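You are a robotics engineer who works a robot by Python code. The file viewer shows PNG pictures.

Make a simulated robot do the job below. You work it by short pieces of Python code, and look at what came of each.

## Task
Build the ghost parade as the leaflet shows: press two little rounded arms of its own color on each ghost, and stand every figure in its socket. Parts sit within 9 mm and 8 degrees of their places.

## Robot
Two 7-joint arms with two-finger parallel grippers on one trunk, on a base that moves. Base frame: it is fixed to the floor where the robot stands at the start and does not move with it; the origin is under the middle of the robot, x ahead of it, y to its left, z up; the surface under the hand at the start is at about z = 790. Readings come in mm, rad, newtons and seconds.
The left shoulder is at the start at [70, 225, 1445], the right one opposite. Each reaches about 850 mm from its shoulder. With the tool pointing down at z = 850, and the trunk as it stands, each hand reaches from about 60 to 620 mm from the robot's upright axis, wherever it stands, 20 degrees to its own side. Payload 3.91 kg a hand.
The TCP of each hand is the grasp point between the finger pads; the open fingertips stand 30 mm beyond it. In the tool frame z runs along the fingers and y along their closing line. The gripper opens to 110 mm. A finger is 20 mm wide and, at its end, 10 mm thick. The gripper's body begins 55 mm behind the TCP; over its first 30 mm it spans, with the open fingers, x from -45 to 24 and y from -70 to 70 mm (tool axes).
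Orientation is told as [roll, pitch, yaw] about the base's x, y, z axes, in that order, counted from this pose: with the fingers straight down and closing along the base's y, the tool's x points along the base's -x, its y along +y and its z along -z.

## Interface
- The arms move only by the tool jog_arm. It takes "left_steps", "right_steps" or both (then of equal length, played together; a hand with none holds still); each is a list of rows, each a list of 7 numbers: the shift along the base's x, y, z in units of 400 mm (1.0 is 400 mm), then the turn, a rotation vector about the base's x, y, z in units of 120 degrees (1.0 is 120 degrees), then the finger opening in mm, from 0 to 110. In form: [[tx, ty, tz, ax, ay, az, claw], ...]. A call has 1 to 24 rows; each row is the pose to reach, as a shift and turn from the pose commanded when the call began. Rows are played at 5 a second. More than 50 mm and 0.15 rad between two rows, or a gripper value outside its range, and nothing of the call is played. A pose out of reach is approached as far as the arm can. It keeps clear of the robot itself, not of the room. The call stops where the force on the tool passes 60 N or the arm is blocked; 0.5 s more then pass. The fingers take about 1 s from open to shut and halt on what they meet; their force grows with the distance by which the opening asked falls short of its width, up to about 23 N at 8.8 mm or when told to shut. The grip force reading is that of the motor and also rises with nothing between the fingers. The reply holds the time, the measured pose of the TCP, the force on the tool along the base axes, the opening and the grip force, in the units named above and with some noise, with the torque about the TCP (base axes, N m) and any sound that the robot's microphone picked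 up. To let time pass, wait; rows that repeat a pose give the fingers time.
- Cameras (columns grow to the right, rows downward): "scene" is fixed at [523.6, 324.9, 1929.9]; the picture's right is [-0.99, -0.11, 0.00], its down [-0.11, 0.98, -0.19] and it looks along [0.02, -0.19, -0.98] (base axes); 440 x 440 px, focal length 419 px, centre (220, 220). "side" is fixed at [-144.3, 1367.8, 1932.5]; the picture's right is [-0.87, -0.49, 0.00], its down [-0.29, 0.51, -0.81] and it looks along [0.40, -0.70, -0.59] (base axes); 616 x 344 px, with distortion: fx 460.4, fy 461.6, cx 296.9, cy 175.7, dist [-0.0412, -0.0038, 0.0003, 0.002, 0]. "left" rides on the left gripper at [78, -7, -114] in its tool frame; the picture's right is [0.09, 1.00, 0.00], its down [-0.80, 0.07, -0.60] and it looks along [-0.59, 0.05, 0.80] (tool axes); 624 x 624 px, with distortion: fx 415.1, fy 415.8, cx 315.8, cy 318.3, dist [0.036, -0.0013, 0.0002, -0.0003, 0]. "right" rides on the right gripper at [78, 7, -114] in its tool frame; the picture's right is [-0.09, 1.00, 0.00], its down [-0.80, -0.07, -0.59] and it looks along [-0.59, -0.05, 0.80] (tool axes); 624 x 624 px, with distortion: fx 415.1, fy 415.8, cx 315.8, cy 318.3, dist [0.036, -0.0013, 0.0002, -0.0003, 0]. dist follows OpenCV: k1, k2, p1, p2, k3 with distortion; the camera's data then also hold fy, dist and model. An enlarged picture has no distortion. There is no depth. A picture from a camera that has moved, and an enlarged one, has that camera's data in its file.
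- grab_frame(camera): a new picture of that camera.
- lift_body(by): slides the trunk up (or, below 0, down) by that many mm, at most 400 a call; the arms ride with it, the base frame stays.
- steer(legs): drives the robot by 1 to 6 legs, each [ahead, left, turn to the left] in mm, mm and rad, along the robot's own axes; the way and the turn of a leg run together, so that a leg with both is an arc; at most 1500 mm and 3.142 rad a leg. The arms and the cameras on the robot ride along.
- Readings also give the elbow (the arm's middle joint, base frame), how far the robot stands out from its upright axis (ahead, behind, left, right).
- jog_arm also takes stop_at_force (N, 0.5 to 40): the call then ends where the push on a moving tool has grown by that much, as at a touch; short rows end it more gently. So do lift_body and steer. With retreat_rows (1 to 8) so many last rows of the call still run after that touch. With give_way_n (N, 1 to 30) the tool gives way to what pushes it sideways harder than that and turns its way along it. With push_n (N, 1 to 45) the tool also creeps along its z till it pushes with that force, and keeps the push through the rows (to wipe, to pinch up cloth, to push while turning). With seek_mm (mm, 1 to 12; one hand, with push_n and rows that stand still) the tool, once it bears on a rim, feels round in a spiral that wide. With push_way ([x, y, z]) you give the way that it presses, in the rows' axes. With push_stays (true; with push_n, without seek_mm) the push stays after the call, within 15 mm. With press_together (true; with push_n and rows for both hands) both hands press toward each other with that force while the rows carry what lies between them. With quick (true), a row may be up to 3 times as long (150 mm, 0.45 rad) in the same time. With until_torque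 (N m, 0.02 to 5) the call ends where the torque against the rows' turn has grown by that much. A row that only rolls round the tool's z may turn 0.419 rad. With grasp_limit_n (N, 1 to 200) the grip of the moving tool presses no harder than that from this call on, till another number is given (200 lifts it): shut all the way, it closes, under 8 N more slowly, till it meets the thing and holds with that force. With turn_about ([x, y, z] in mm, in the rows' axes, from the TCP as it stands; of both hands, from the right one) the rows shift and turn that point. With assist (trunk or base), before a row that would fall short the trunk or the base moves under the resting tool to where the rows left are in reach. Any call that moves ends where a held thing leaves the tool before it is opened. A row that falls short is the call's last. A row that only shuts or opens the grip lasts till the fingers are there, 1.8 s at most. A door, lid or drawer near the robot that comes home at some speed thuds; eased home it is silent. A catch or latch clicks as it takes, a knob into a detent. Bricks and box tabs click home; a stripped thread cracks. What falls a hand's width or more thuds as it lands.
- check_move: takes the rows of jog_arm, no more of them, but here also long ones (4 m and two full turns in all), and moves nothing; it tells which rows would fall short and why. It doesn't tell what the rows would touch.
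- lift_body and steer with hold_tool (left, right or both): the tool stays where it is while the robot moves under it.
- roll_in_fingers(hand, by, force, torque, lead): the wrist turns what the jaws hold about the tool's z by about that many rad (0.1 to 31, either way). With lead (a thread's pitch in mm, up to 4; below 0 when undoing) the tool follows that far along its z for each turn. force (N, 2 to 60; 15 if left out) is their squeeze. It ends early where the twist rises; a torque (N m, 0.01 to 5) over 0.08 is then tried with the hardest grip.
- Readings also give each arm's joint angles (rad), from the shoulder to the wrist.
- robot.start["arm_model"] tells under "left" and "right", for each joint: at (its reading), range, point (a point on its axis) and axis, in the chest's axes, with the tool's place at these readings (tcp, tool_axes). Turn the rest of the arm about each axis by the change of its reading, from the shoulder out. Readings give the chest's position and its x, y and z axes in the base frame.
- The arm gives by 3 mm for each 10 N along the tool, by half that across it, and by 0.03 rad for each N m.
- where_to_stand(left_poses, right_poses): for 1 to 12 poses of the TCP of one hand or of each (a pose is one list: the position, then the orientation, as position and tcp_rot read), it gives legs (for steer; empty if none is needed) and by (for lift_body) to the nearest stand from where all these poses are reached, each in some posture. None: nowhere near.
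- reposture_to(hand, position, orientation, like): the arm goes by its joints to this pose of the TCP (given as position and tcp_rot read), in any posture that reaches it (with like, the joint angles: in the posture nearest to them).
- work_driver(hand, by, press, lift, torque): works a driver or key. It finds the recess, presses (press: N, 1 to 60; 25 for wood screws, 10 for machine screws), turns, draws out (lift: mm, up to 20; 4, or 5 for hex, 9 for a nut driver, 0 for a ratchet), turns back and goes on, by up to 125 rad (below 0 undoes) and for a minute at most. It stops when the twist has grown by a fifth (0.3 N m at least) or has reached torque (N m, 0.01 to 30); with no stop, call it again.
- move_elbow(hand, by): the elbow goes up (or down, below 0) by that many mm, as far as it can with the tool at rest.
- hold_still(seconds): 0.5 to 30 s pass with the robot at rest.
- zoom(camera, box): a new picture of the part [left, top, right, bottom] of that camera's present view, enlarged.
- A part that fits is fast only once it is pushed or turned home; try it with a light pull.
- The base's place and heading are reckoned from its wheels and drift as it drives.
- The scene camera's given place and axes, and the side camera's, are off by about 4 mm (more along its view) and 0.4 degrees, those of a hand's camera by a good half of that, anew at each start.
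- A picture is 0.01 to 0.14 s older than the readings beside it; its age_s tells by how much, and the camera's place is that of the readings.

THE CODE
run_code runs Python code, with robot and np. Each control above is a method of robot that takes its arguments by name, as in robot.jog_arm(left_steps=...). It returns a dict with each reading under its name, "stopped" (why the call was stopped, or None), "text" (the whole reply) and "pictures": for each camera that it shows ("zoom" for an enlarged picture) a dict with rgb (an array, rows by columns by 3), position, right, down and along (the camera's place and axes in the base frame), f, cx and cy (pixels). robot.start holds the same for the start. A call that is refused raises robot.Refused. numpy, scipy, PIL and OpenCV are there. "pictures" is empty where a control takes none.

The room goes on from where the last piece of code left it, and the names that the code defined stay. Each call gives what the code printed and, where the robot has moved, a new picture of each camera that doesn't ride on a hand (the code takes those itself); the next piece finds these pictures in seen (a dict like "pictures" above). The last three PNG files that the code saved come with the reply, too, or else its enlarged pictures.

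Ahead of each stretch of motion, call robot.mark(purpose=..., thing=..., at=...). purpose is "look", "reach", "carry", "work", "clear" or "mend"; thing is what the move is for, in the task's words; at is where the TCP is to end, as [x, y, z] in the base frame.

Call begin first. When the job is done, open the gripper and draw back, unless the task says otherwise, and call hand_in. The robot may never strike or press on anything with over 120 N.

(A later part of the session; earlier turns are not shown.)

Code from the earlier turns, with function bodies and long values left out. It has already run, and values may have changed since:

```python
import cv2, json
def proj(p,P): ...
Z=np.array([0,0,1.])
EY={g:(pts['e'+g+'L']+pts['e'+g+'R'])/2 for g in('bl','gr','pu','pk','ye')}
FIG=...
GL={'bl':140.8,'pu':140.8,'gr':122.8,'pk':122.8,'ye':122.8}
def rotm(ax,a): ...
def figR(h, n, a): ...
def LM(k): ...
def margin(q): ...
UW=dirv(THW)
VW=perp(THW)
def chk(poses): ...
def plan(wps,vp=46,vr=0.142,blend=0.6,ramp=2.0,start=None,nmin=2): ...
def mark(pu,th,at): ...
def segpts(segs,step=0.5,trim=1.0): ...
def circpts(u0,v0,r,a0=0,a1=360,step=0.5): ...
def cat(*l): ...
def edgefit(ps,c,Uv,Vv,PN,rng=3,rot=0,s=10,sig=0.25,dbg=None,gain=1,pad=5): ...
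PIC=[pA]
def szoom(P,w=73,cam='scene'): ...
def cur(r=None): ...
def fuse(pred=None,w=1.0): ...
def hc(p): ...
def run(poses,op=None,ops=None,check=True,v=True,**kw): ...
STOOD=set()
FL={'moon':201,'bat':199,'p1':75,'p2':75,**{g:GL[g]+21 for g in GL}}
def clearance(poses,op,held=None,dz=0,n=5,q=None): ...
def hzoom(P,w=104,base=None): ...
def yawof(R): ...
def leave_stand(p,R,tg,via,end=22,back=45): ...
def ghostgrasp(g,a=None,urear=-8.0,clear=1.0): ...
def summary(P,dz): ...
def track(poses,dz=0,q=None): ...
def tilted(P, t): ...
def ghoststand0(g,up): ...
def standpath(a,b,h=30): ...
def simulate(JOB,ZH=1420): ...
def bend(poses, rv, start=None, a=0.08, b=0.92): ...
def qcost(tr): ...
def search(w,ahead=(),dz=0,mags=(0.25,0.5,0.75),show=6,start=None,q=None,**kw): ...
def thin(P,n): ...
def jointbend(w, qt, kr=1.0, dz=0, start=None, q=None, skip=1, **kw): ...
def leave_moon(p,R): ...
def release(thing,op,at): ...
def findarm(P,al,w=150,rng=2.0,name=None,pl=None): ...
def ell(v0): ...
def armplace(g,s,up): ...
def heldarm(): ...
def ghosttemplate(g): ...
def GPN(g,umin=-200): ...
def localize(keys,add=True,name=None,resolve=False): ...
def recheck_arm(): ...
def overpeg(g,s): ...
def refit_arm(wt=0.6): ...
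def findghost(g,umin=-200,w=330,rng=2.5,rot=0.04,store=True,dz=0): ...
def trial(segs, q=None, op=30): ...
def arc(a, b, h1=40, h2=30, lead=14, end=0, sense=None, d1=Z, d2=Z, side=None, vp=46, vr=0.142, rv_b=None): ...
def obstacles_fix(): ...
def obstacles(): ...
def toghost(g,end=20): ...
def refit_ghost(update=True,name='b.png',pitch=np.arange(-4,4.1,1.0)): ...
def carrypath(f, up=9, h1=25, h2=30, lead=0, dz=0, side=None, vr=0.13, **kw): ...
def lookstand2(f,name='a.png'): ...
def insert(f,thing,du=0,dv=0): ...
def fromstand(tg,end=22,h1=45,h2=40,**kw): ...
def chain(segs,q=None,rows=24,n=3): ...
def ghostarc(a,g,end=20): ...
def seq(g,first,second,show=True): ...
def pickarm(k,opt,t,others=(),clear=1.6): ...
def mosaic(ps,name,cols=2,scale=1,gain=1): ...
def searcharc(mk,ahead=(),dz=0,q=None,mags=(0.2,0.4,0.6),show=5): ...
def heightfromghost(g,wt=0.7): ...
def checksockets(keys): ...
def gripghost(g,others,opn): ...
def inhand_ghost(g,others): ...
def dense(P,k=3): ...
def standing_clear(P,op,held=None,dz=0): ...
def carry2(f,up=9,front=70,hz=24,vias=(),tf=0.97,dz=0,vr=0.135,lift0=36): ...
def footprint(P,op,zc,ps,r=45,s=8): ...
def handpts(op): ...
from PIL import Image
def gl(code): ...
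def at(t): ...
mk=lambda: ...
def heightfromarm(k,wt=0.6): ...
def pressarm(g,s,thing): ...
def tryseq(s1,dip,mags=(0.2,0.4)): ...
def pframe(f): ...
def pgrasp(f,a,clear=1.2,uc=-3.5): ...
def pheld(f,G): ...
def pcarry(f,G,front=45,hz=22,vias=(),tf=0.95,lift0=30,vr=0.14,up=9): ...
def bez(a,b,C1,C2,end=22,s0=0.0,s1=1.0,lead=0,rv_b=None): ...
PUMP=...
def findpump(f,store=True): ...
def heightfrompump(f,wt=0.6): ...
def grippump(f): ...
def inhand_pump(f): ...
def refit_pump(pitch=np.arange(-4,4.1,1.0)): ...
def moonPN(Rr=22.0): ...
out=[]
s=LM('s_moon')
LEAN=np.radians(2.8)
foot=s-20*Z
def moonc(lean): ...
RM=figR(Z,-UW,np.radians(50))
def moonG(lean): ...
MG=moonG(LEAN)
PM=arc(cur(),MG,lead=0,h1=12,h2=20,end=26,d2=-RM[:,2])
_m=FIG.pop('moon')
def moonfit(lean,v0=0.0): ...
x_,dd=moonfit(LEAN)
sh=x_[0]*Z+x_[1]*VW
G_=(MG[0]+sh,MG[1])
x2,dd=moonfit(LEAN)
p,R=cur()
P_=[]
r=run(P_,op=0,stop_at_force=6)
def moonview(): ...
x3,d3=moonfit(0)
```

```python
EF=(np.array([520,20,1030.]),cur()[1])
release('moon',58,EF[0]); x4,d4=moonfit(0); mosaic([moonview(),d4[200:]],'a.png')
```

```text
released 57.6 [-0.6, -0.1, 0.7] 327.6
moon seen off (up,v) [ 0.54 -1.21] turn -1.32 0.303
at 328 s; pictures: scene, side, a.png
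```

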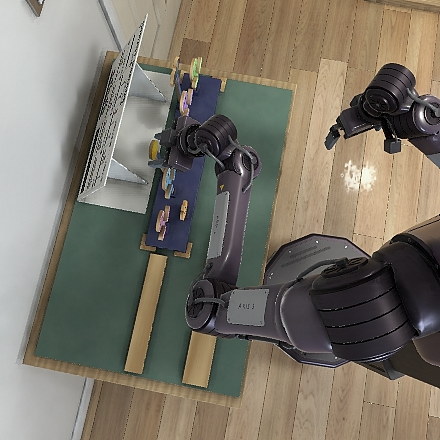

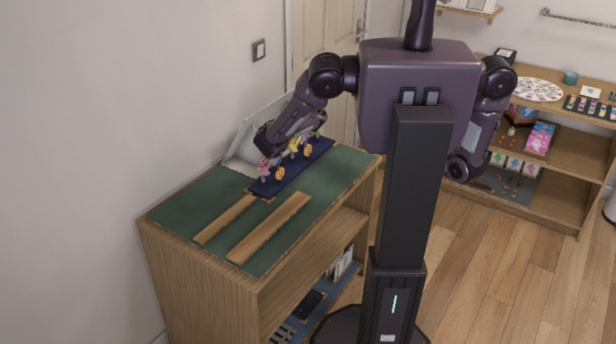

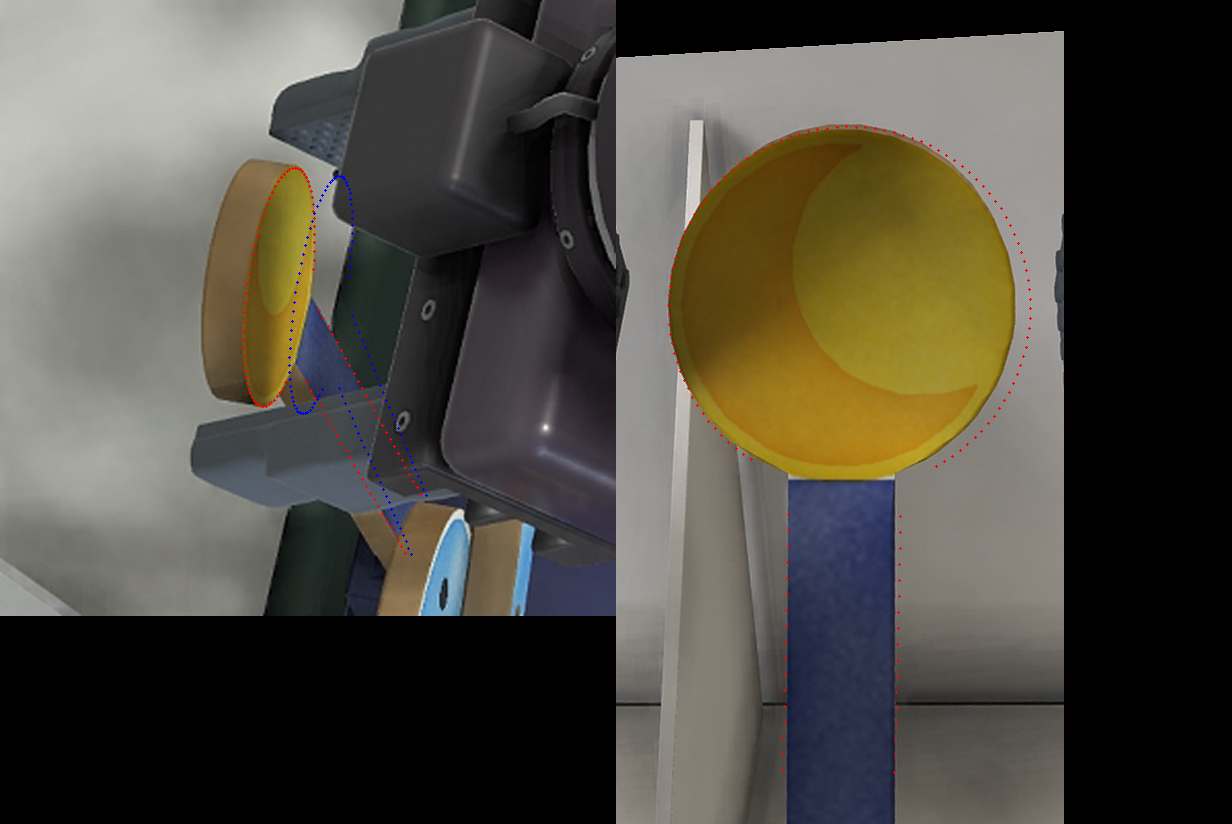

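```python
mark('mend','moon',moonG(np.radians(-1.0))[0])
x5,_=moonfit(LEAN); G_=(MG[0]+x5[0]*Z+x5[1]*VW,MG[1])
r=run(plan([G_],vp=5,vr=0.03,ramp=1.2),op=58,stop_at_force=4)
assert not r['stopped']
r=run([cur()],op=0,check=False,grasp_limit_n=10); fuse((G_[0],G_[1]),0.4)
p,R=cur(); P_=[]; L1=np.radians(-1.0)
for fr in (0.2,0.5,0.8,0.95,1.0):
    a_=moonG(LEAN); b_=moonG(LEAN+(L1-LEAN)*fr); P_.append((p+b_[0]-a_[0]-0.5*fr*Z,b_[1]@a_[1].T@R))
r=run(P_,op=0,stop_at_force=6); fuse()
x6,d6=moonfit(L1); mosaic([moonview(),d6[200:]],'a.png')
```

```text
moon seen off (up,v) [-1.11  0.2 ] turn 0.02 0.444
t 328.7 stop None p [ 700.2  -14.5 1012.9] rpy [ -0.1 -40.   -5.6] F [0.4, 0.8, 0.4] M [-0.02, -0.01, 0.0] open 57.6 grip 0.0
   q [ 0.14  0.54 -0.49  1.65  0.91 -1.37  0.6 ] elbow [506.6, 332.2, 1162.3] chest [123.5, 267.9, 1422.9]
   >> left joints allow a turn about the tool's z of: [6.109, -2.618]
   meas-target [ 0.97 -1.32 -0.3 ] [-0.15  0.06 -0.06] 3 rows
t 329.9 stop None p [ 699.5  -14.3 1014. ] rpy [ -0.1 -40.   -5.7] F [-0.5, -0.4, 0.1] M [-0.08, 0.03, 0.01] open 44.8 grip 8.5
   q [ 0.14  0.54 -0.49  1.65  0.91 -1.37  0.59] elbow [507.7, 328.9, 1164.0] chest [123.6, 267.9, 1422.9]
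   >> left joints allow a turn about the tool's z of: [6.109, -2.618]
   meas-target [-0.01 -0.7   0.24] [-0.01 -0.02 -0.1 ] 1 rows
t 331.4 stop None p [ 686.6  -12.9 1012.5] rpy [ -0.1 -43.9  -5.3] F [0.4, 0.2, -0.7] M [-0.03, -0.02, 0.01] open 44.8 grip 8.8
   q [ 0.2   0.63 -0.7   1.65  1.05 -1.39  0.65] elbow [531.8, 325.9, 1178.2] chest [123.5, 267.9, 1422.9]
   >> left joints allow a turn about the tool's z of: [6.283, -2.967]
   meas-target [ 0.06 -0.53  0.24] [-0.06 -0.08  0.31] 5 rows
moon seen off (up,v) [-0.44 -0.74] turn -0.07 0.435
at 331 s; pictures: scene, side, a.png
```

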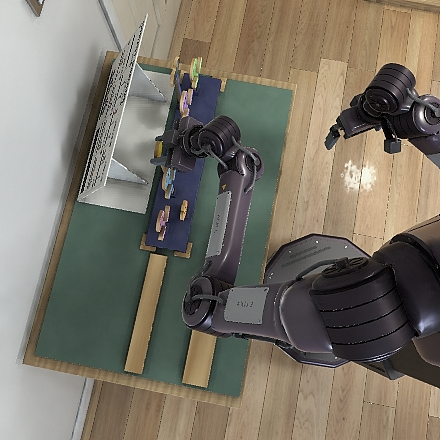

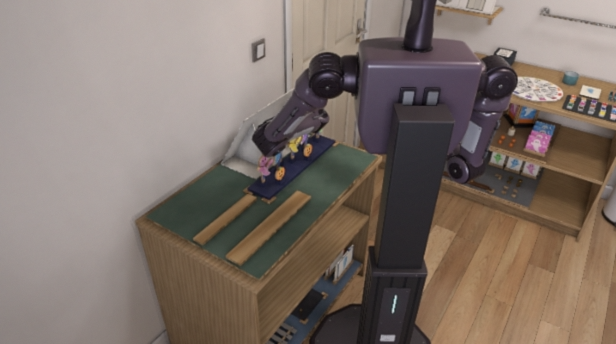

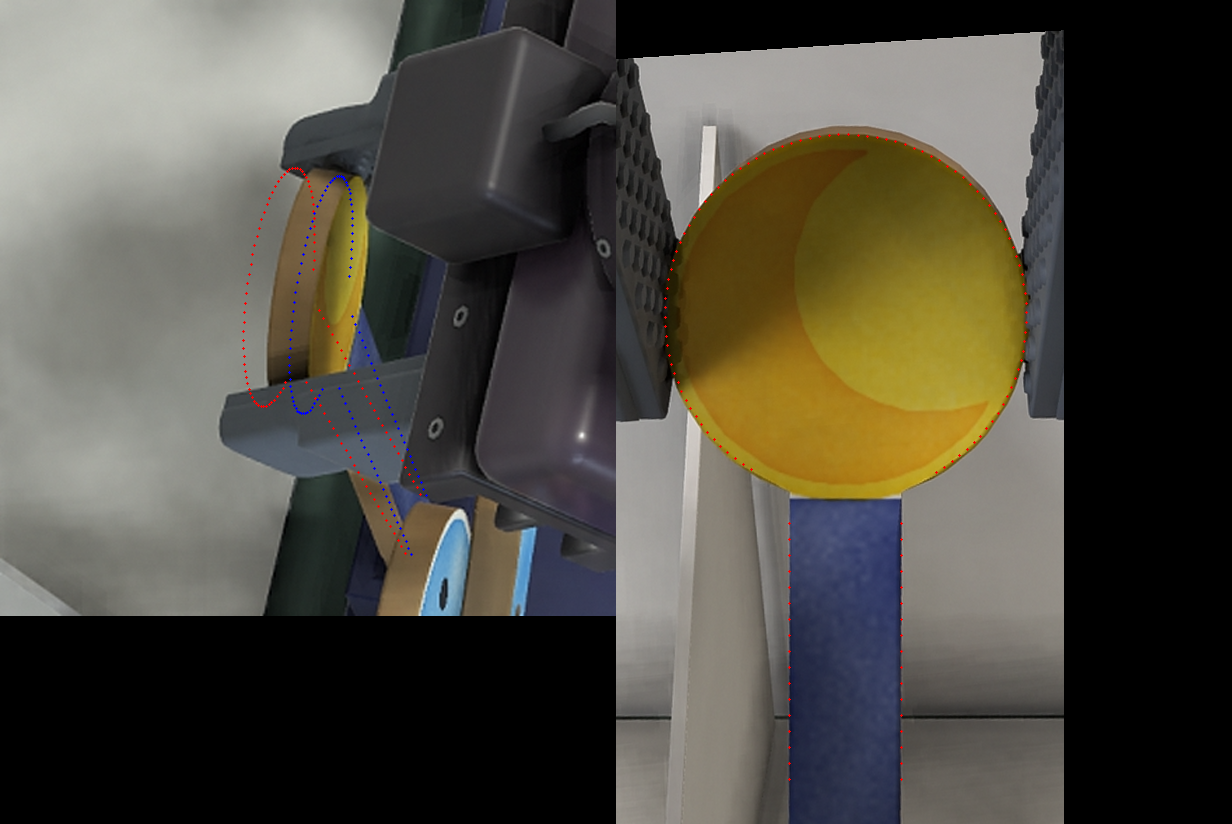

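```python
mark('clear','moon',EF[0]); c_=cur(); r=run([c_]*3,ops=[48,53,58],check=False); fuse()
import time; time.sleep(1.0)
x7,d7=moonfit(L1); mosaic([moonview(),d7[200:]],'a.png')
```

```text
t 332.7 stop None p [ 684.6  -13.1 1012.3] rpy [  0.1 -43.7  -5.6] F [-0.6, 0.8, 0.6] M [0.01, -0.02, 0.06] open 57.7 grip 0.1
   q [ 0.2   0.63 -0.69  1.65  1.05 -1.39  0.65] elbow [531.8, 325.9, 1178.2] chest [123.5, 267.9, 1422.9]
   >> left joints allow a turn about the tool's z of: [6.283, -2.967]
   meas-target [-1.84  0.18 -1.14] [ 0.16  0.16 -0.04] 3 rows
moon seen off (up,v) [-2.04 -0.94] turn -1.3 0.319
at 333 s; pictures: scene, side, a.png
```

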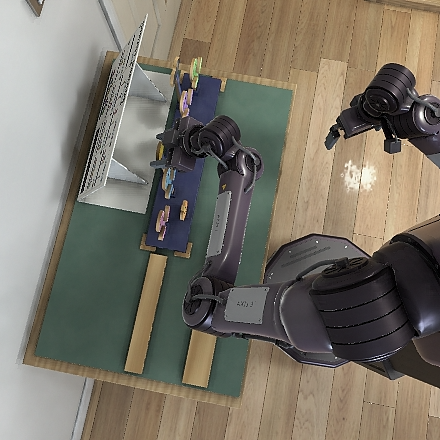

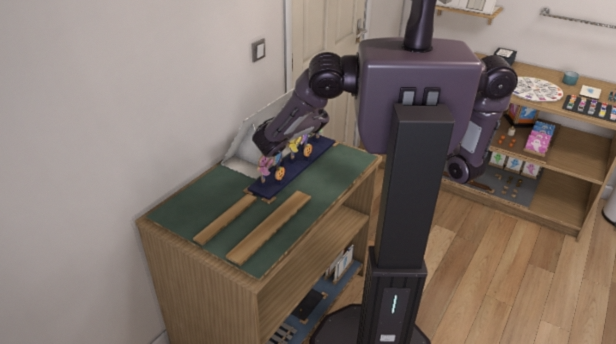

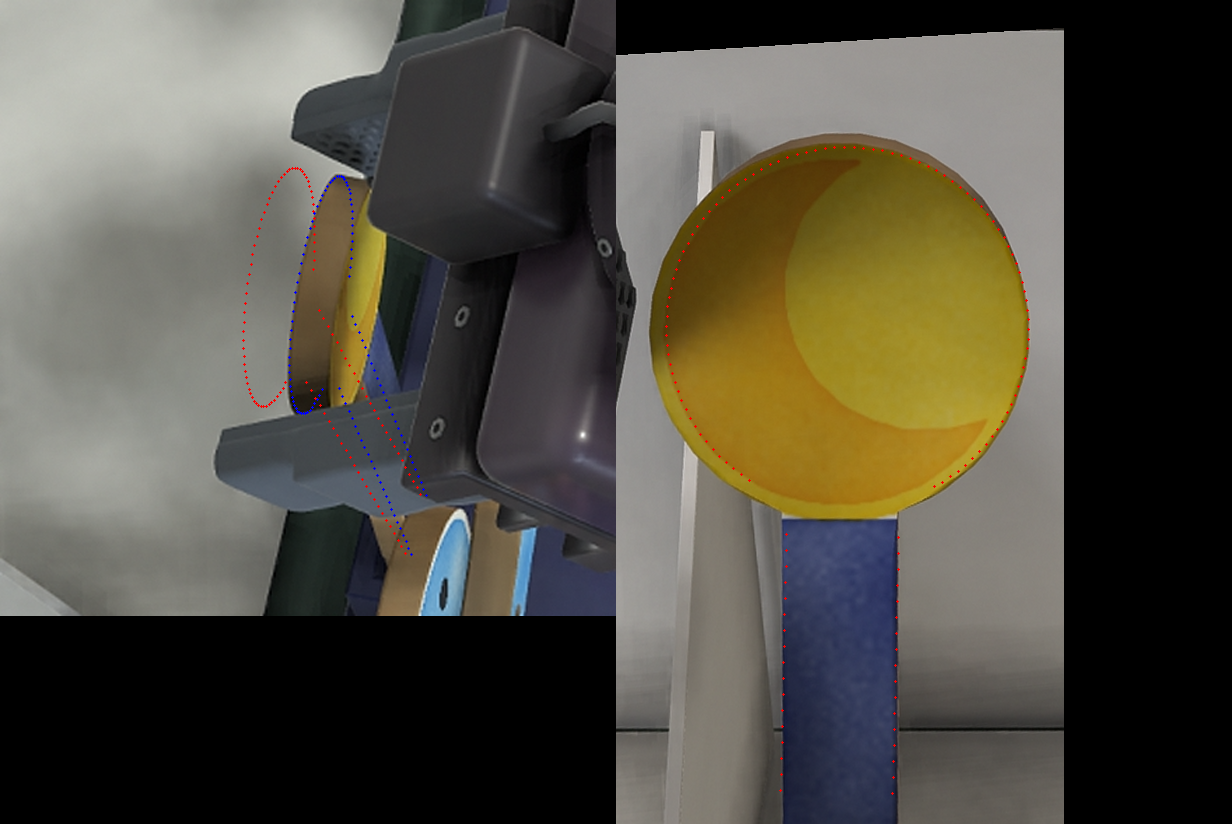

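```python
p,R=cur(); EF=(np.array([520,10,1020.]),figR(Z,-UW,np.radians(50))); A_=p-30*R[:,2]
PE=[(p-12*R[:,2],R)]+bez((p,R),EF,A_-22*R[:,2],EF[0]+[40,-4,16],end=0,lead=30)
m_=standing_clear(PE[2:],90); chk(PE)
mark('clear','moon',EF[0]); r=run(PE,ops=[58,58,70,90]+[110]*(len(PE)-4)); fuse()
Image.fromarray(np.ascontiguousarray(PIC[0]['rgb'][::-1,::-1])).resize((1248,1248),Image.LANCZOS).crop((0,440,1248,1248)).save('h.png')
ims=[]
for f in ['pk','p1','bl','moon','ye','p2','pu','bat','gr']:
    s_=LM('s_'+f); L=FL[f]; z=szoom(s_+Z*(L-20)*0.75,62,'scene'); im=np.ascontiguousarray(np.clip(z['rgb']*1.25,0,255).astype(np.uint8))
    def dot(P,col=(255,0,0)):
        u,v=proj(z,P); cv2.circle(im,(int(round(u)),int(round(v))),1,col,-1)
    if f in EY:
        c0=s_+Z*(GL[f]-20)-4*UW
        for u_,v_ in GPN(f)[0][::3]: dot(c0+u_*Z+v_*VW)
    elif f[0]=='p':
        for u_,v_ in PUMP[0][::3]: dot(s_+Z*(51.4-20)-4*UW+u_*Z+v_*VW)
    else:
        for zz in np.arange(0,L-20,4):
            for sv in(-7,7): dot(s_+zz*Z-4*UW+sv*VW)
        if f=='moon':
            for t in np.linspace(0,6.28,50): dot(s_+159*Z+22.6*(np.cos(t)*Z+np.sin(t)*VW)-4*UW,(0,0,255))
    ims.append(im)
mosaic(ims,'a.png',cols=3)
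```

```text
standing: [('moon', (23.3, 0.0)), ('bl', (27.3, 0.0)), ('bl_stem', (27.4, 0.0)), ('moon_stem', (39.5, 0.0)), ('ye_stem', (45.2, 0.0))]
every row is in reach
t 334.8 stop None p [ 522.2    9.9 1022.8] rpy [  0.1 -40.   -5.7] F [0.2, 0.4, 0.9] M [-0.04, 0.02, 0.0] open 109.9 grip 0.0
   q [ 0.74  0.81 -1.66  1.97  0.98 -1.86  1.39] elbow [599.2, 273.3, 1257.1] chest [123.3, 267.8, 1422.9]
   >> left joints allow a turn about the tool's z of: [1.222, -1.745]
   meas-target [ 2.43 -0.19  2.51] [ 0.08 -0.1   0.01] 8 rows
at 335 s; pictures: scene, side, h.png, a.png
```

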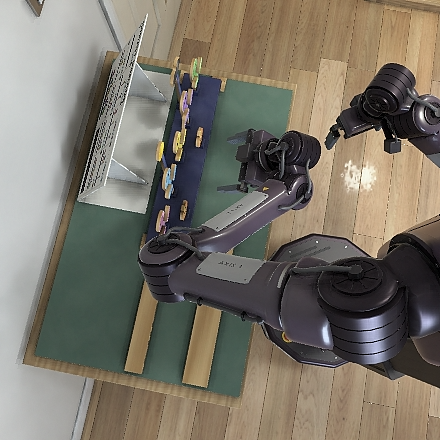

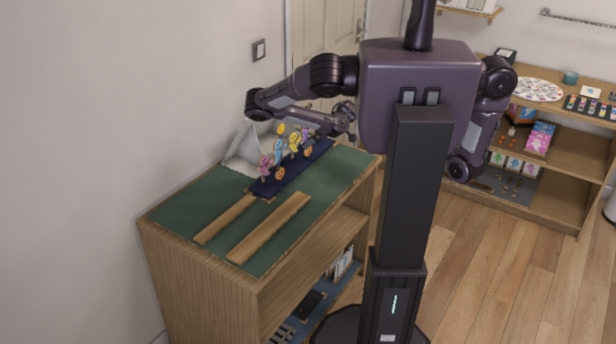

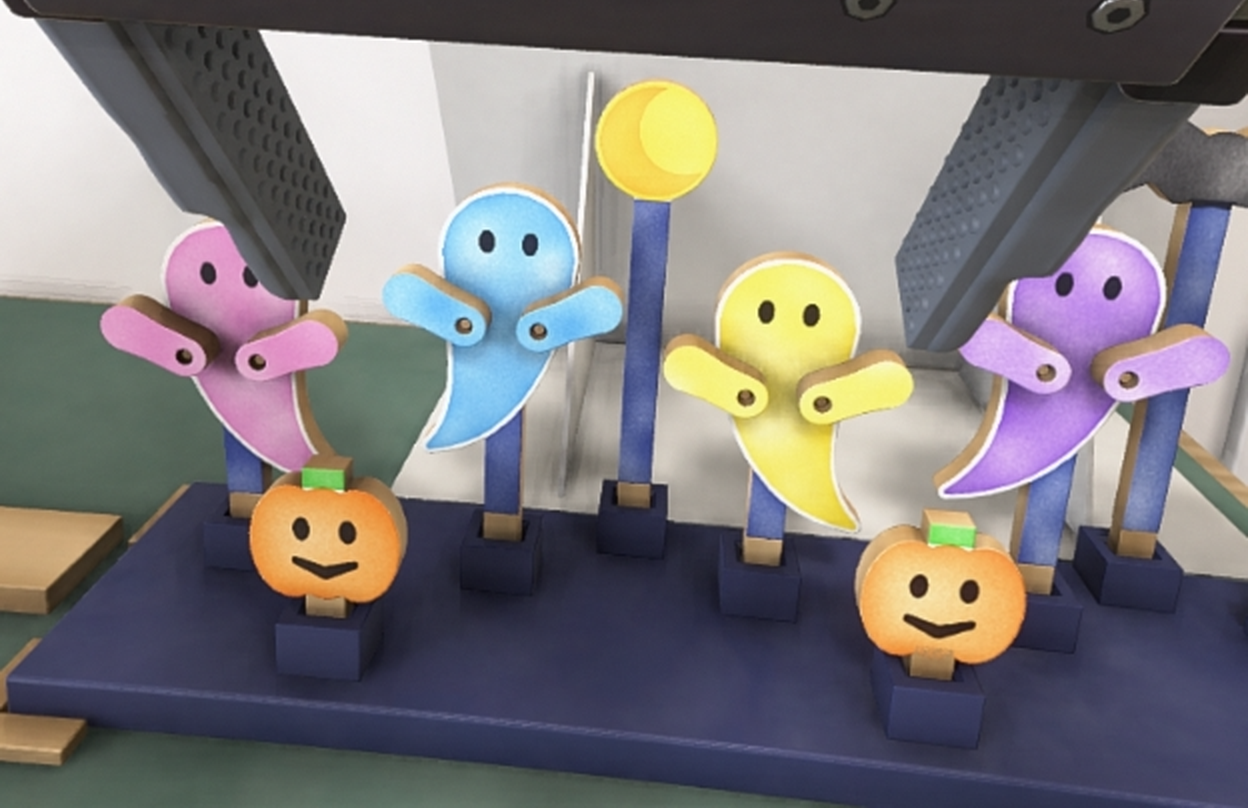

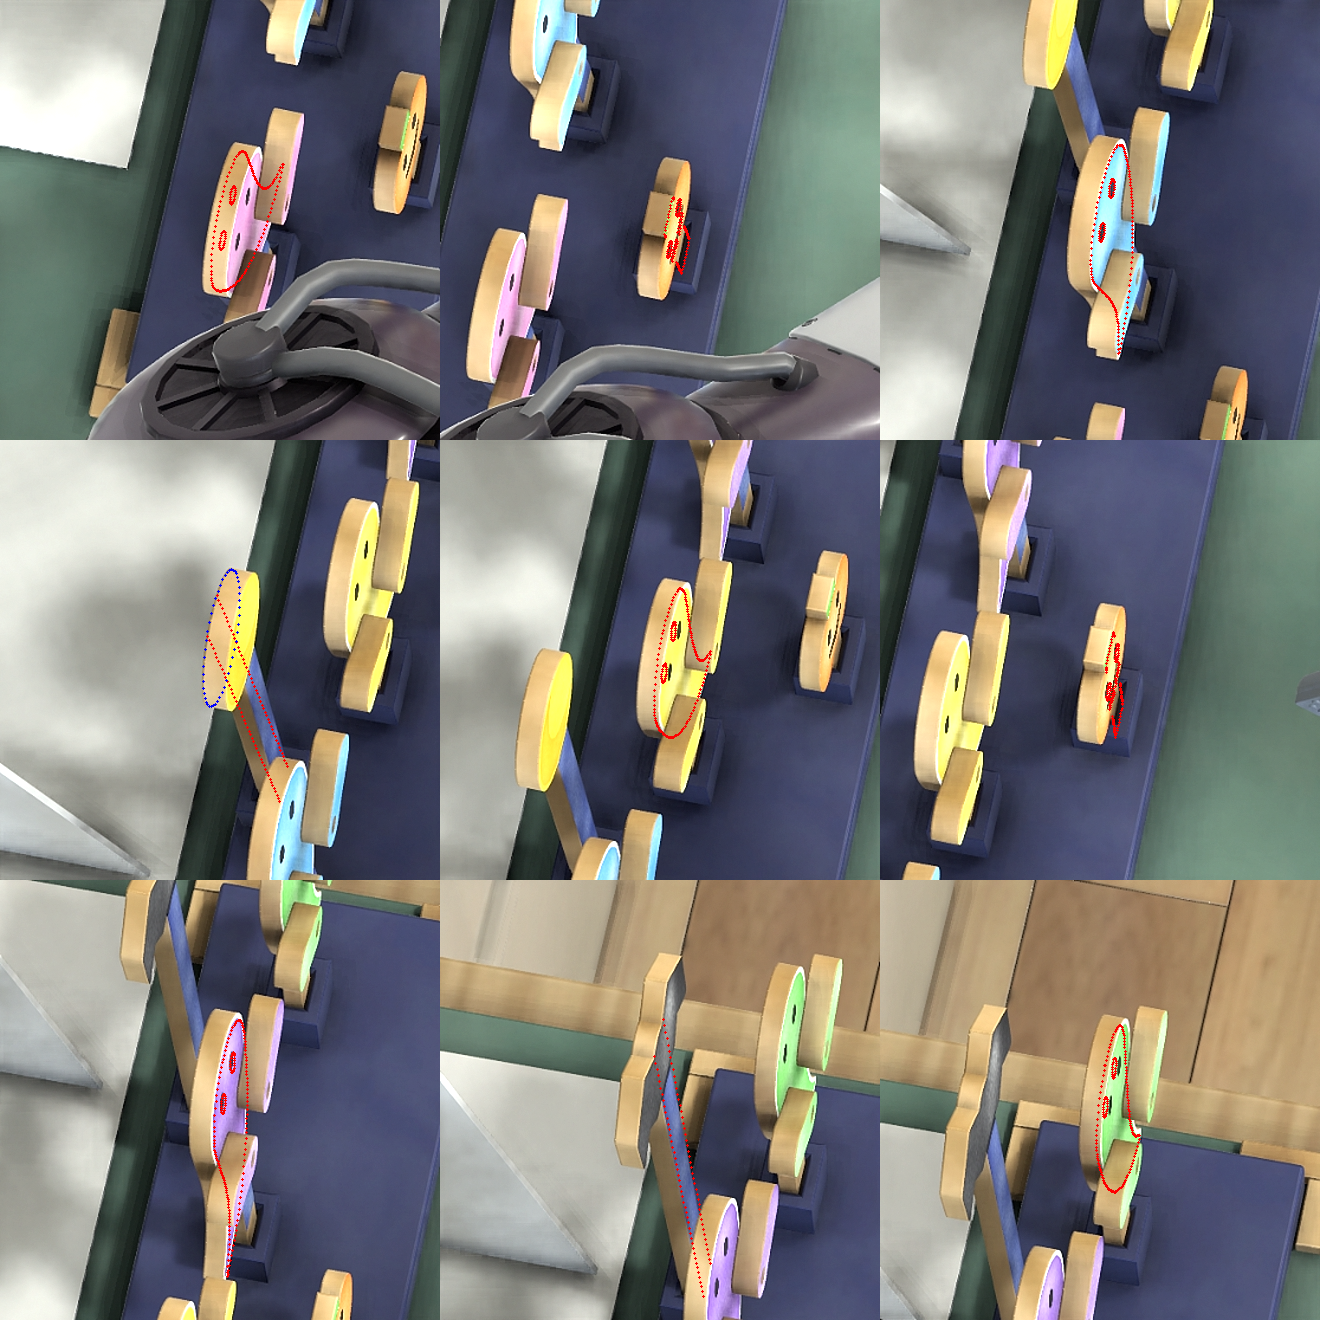

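Request:
hand_in()

```text
Handed in.
```

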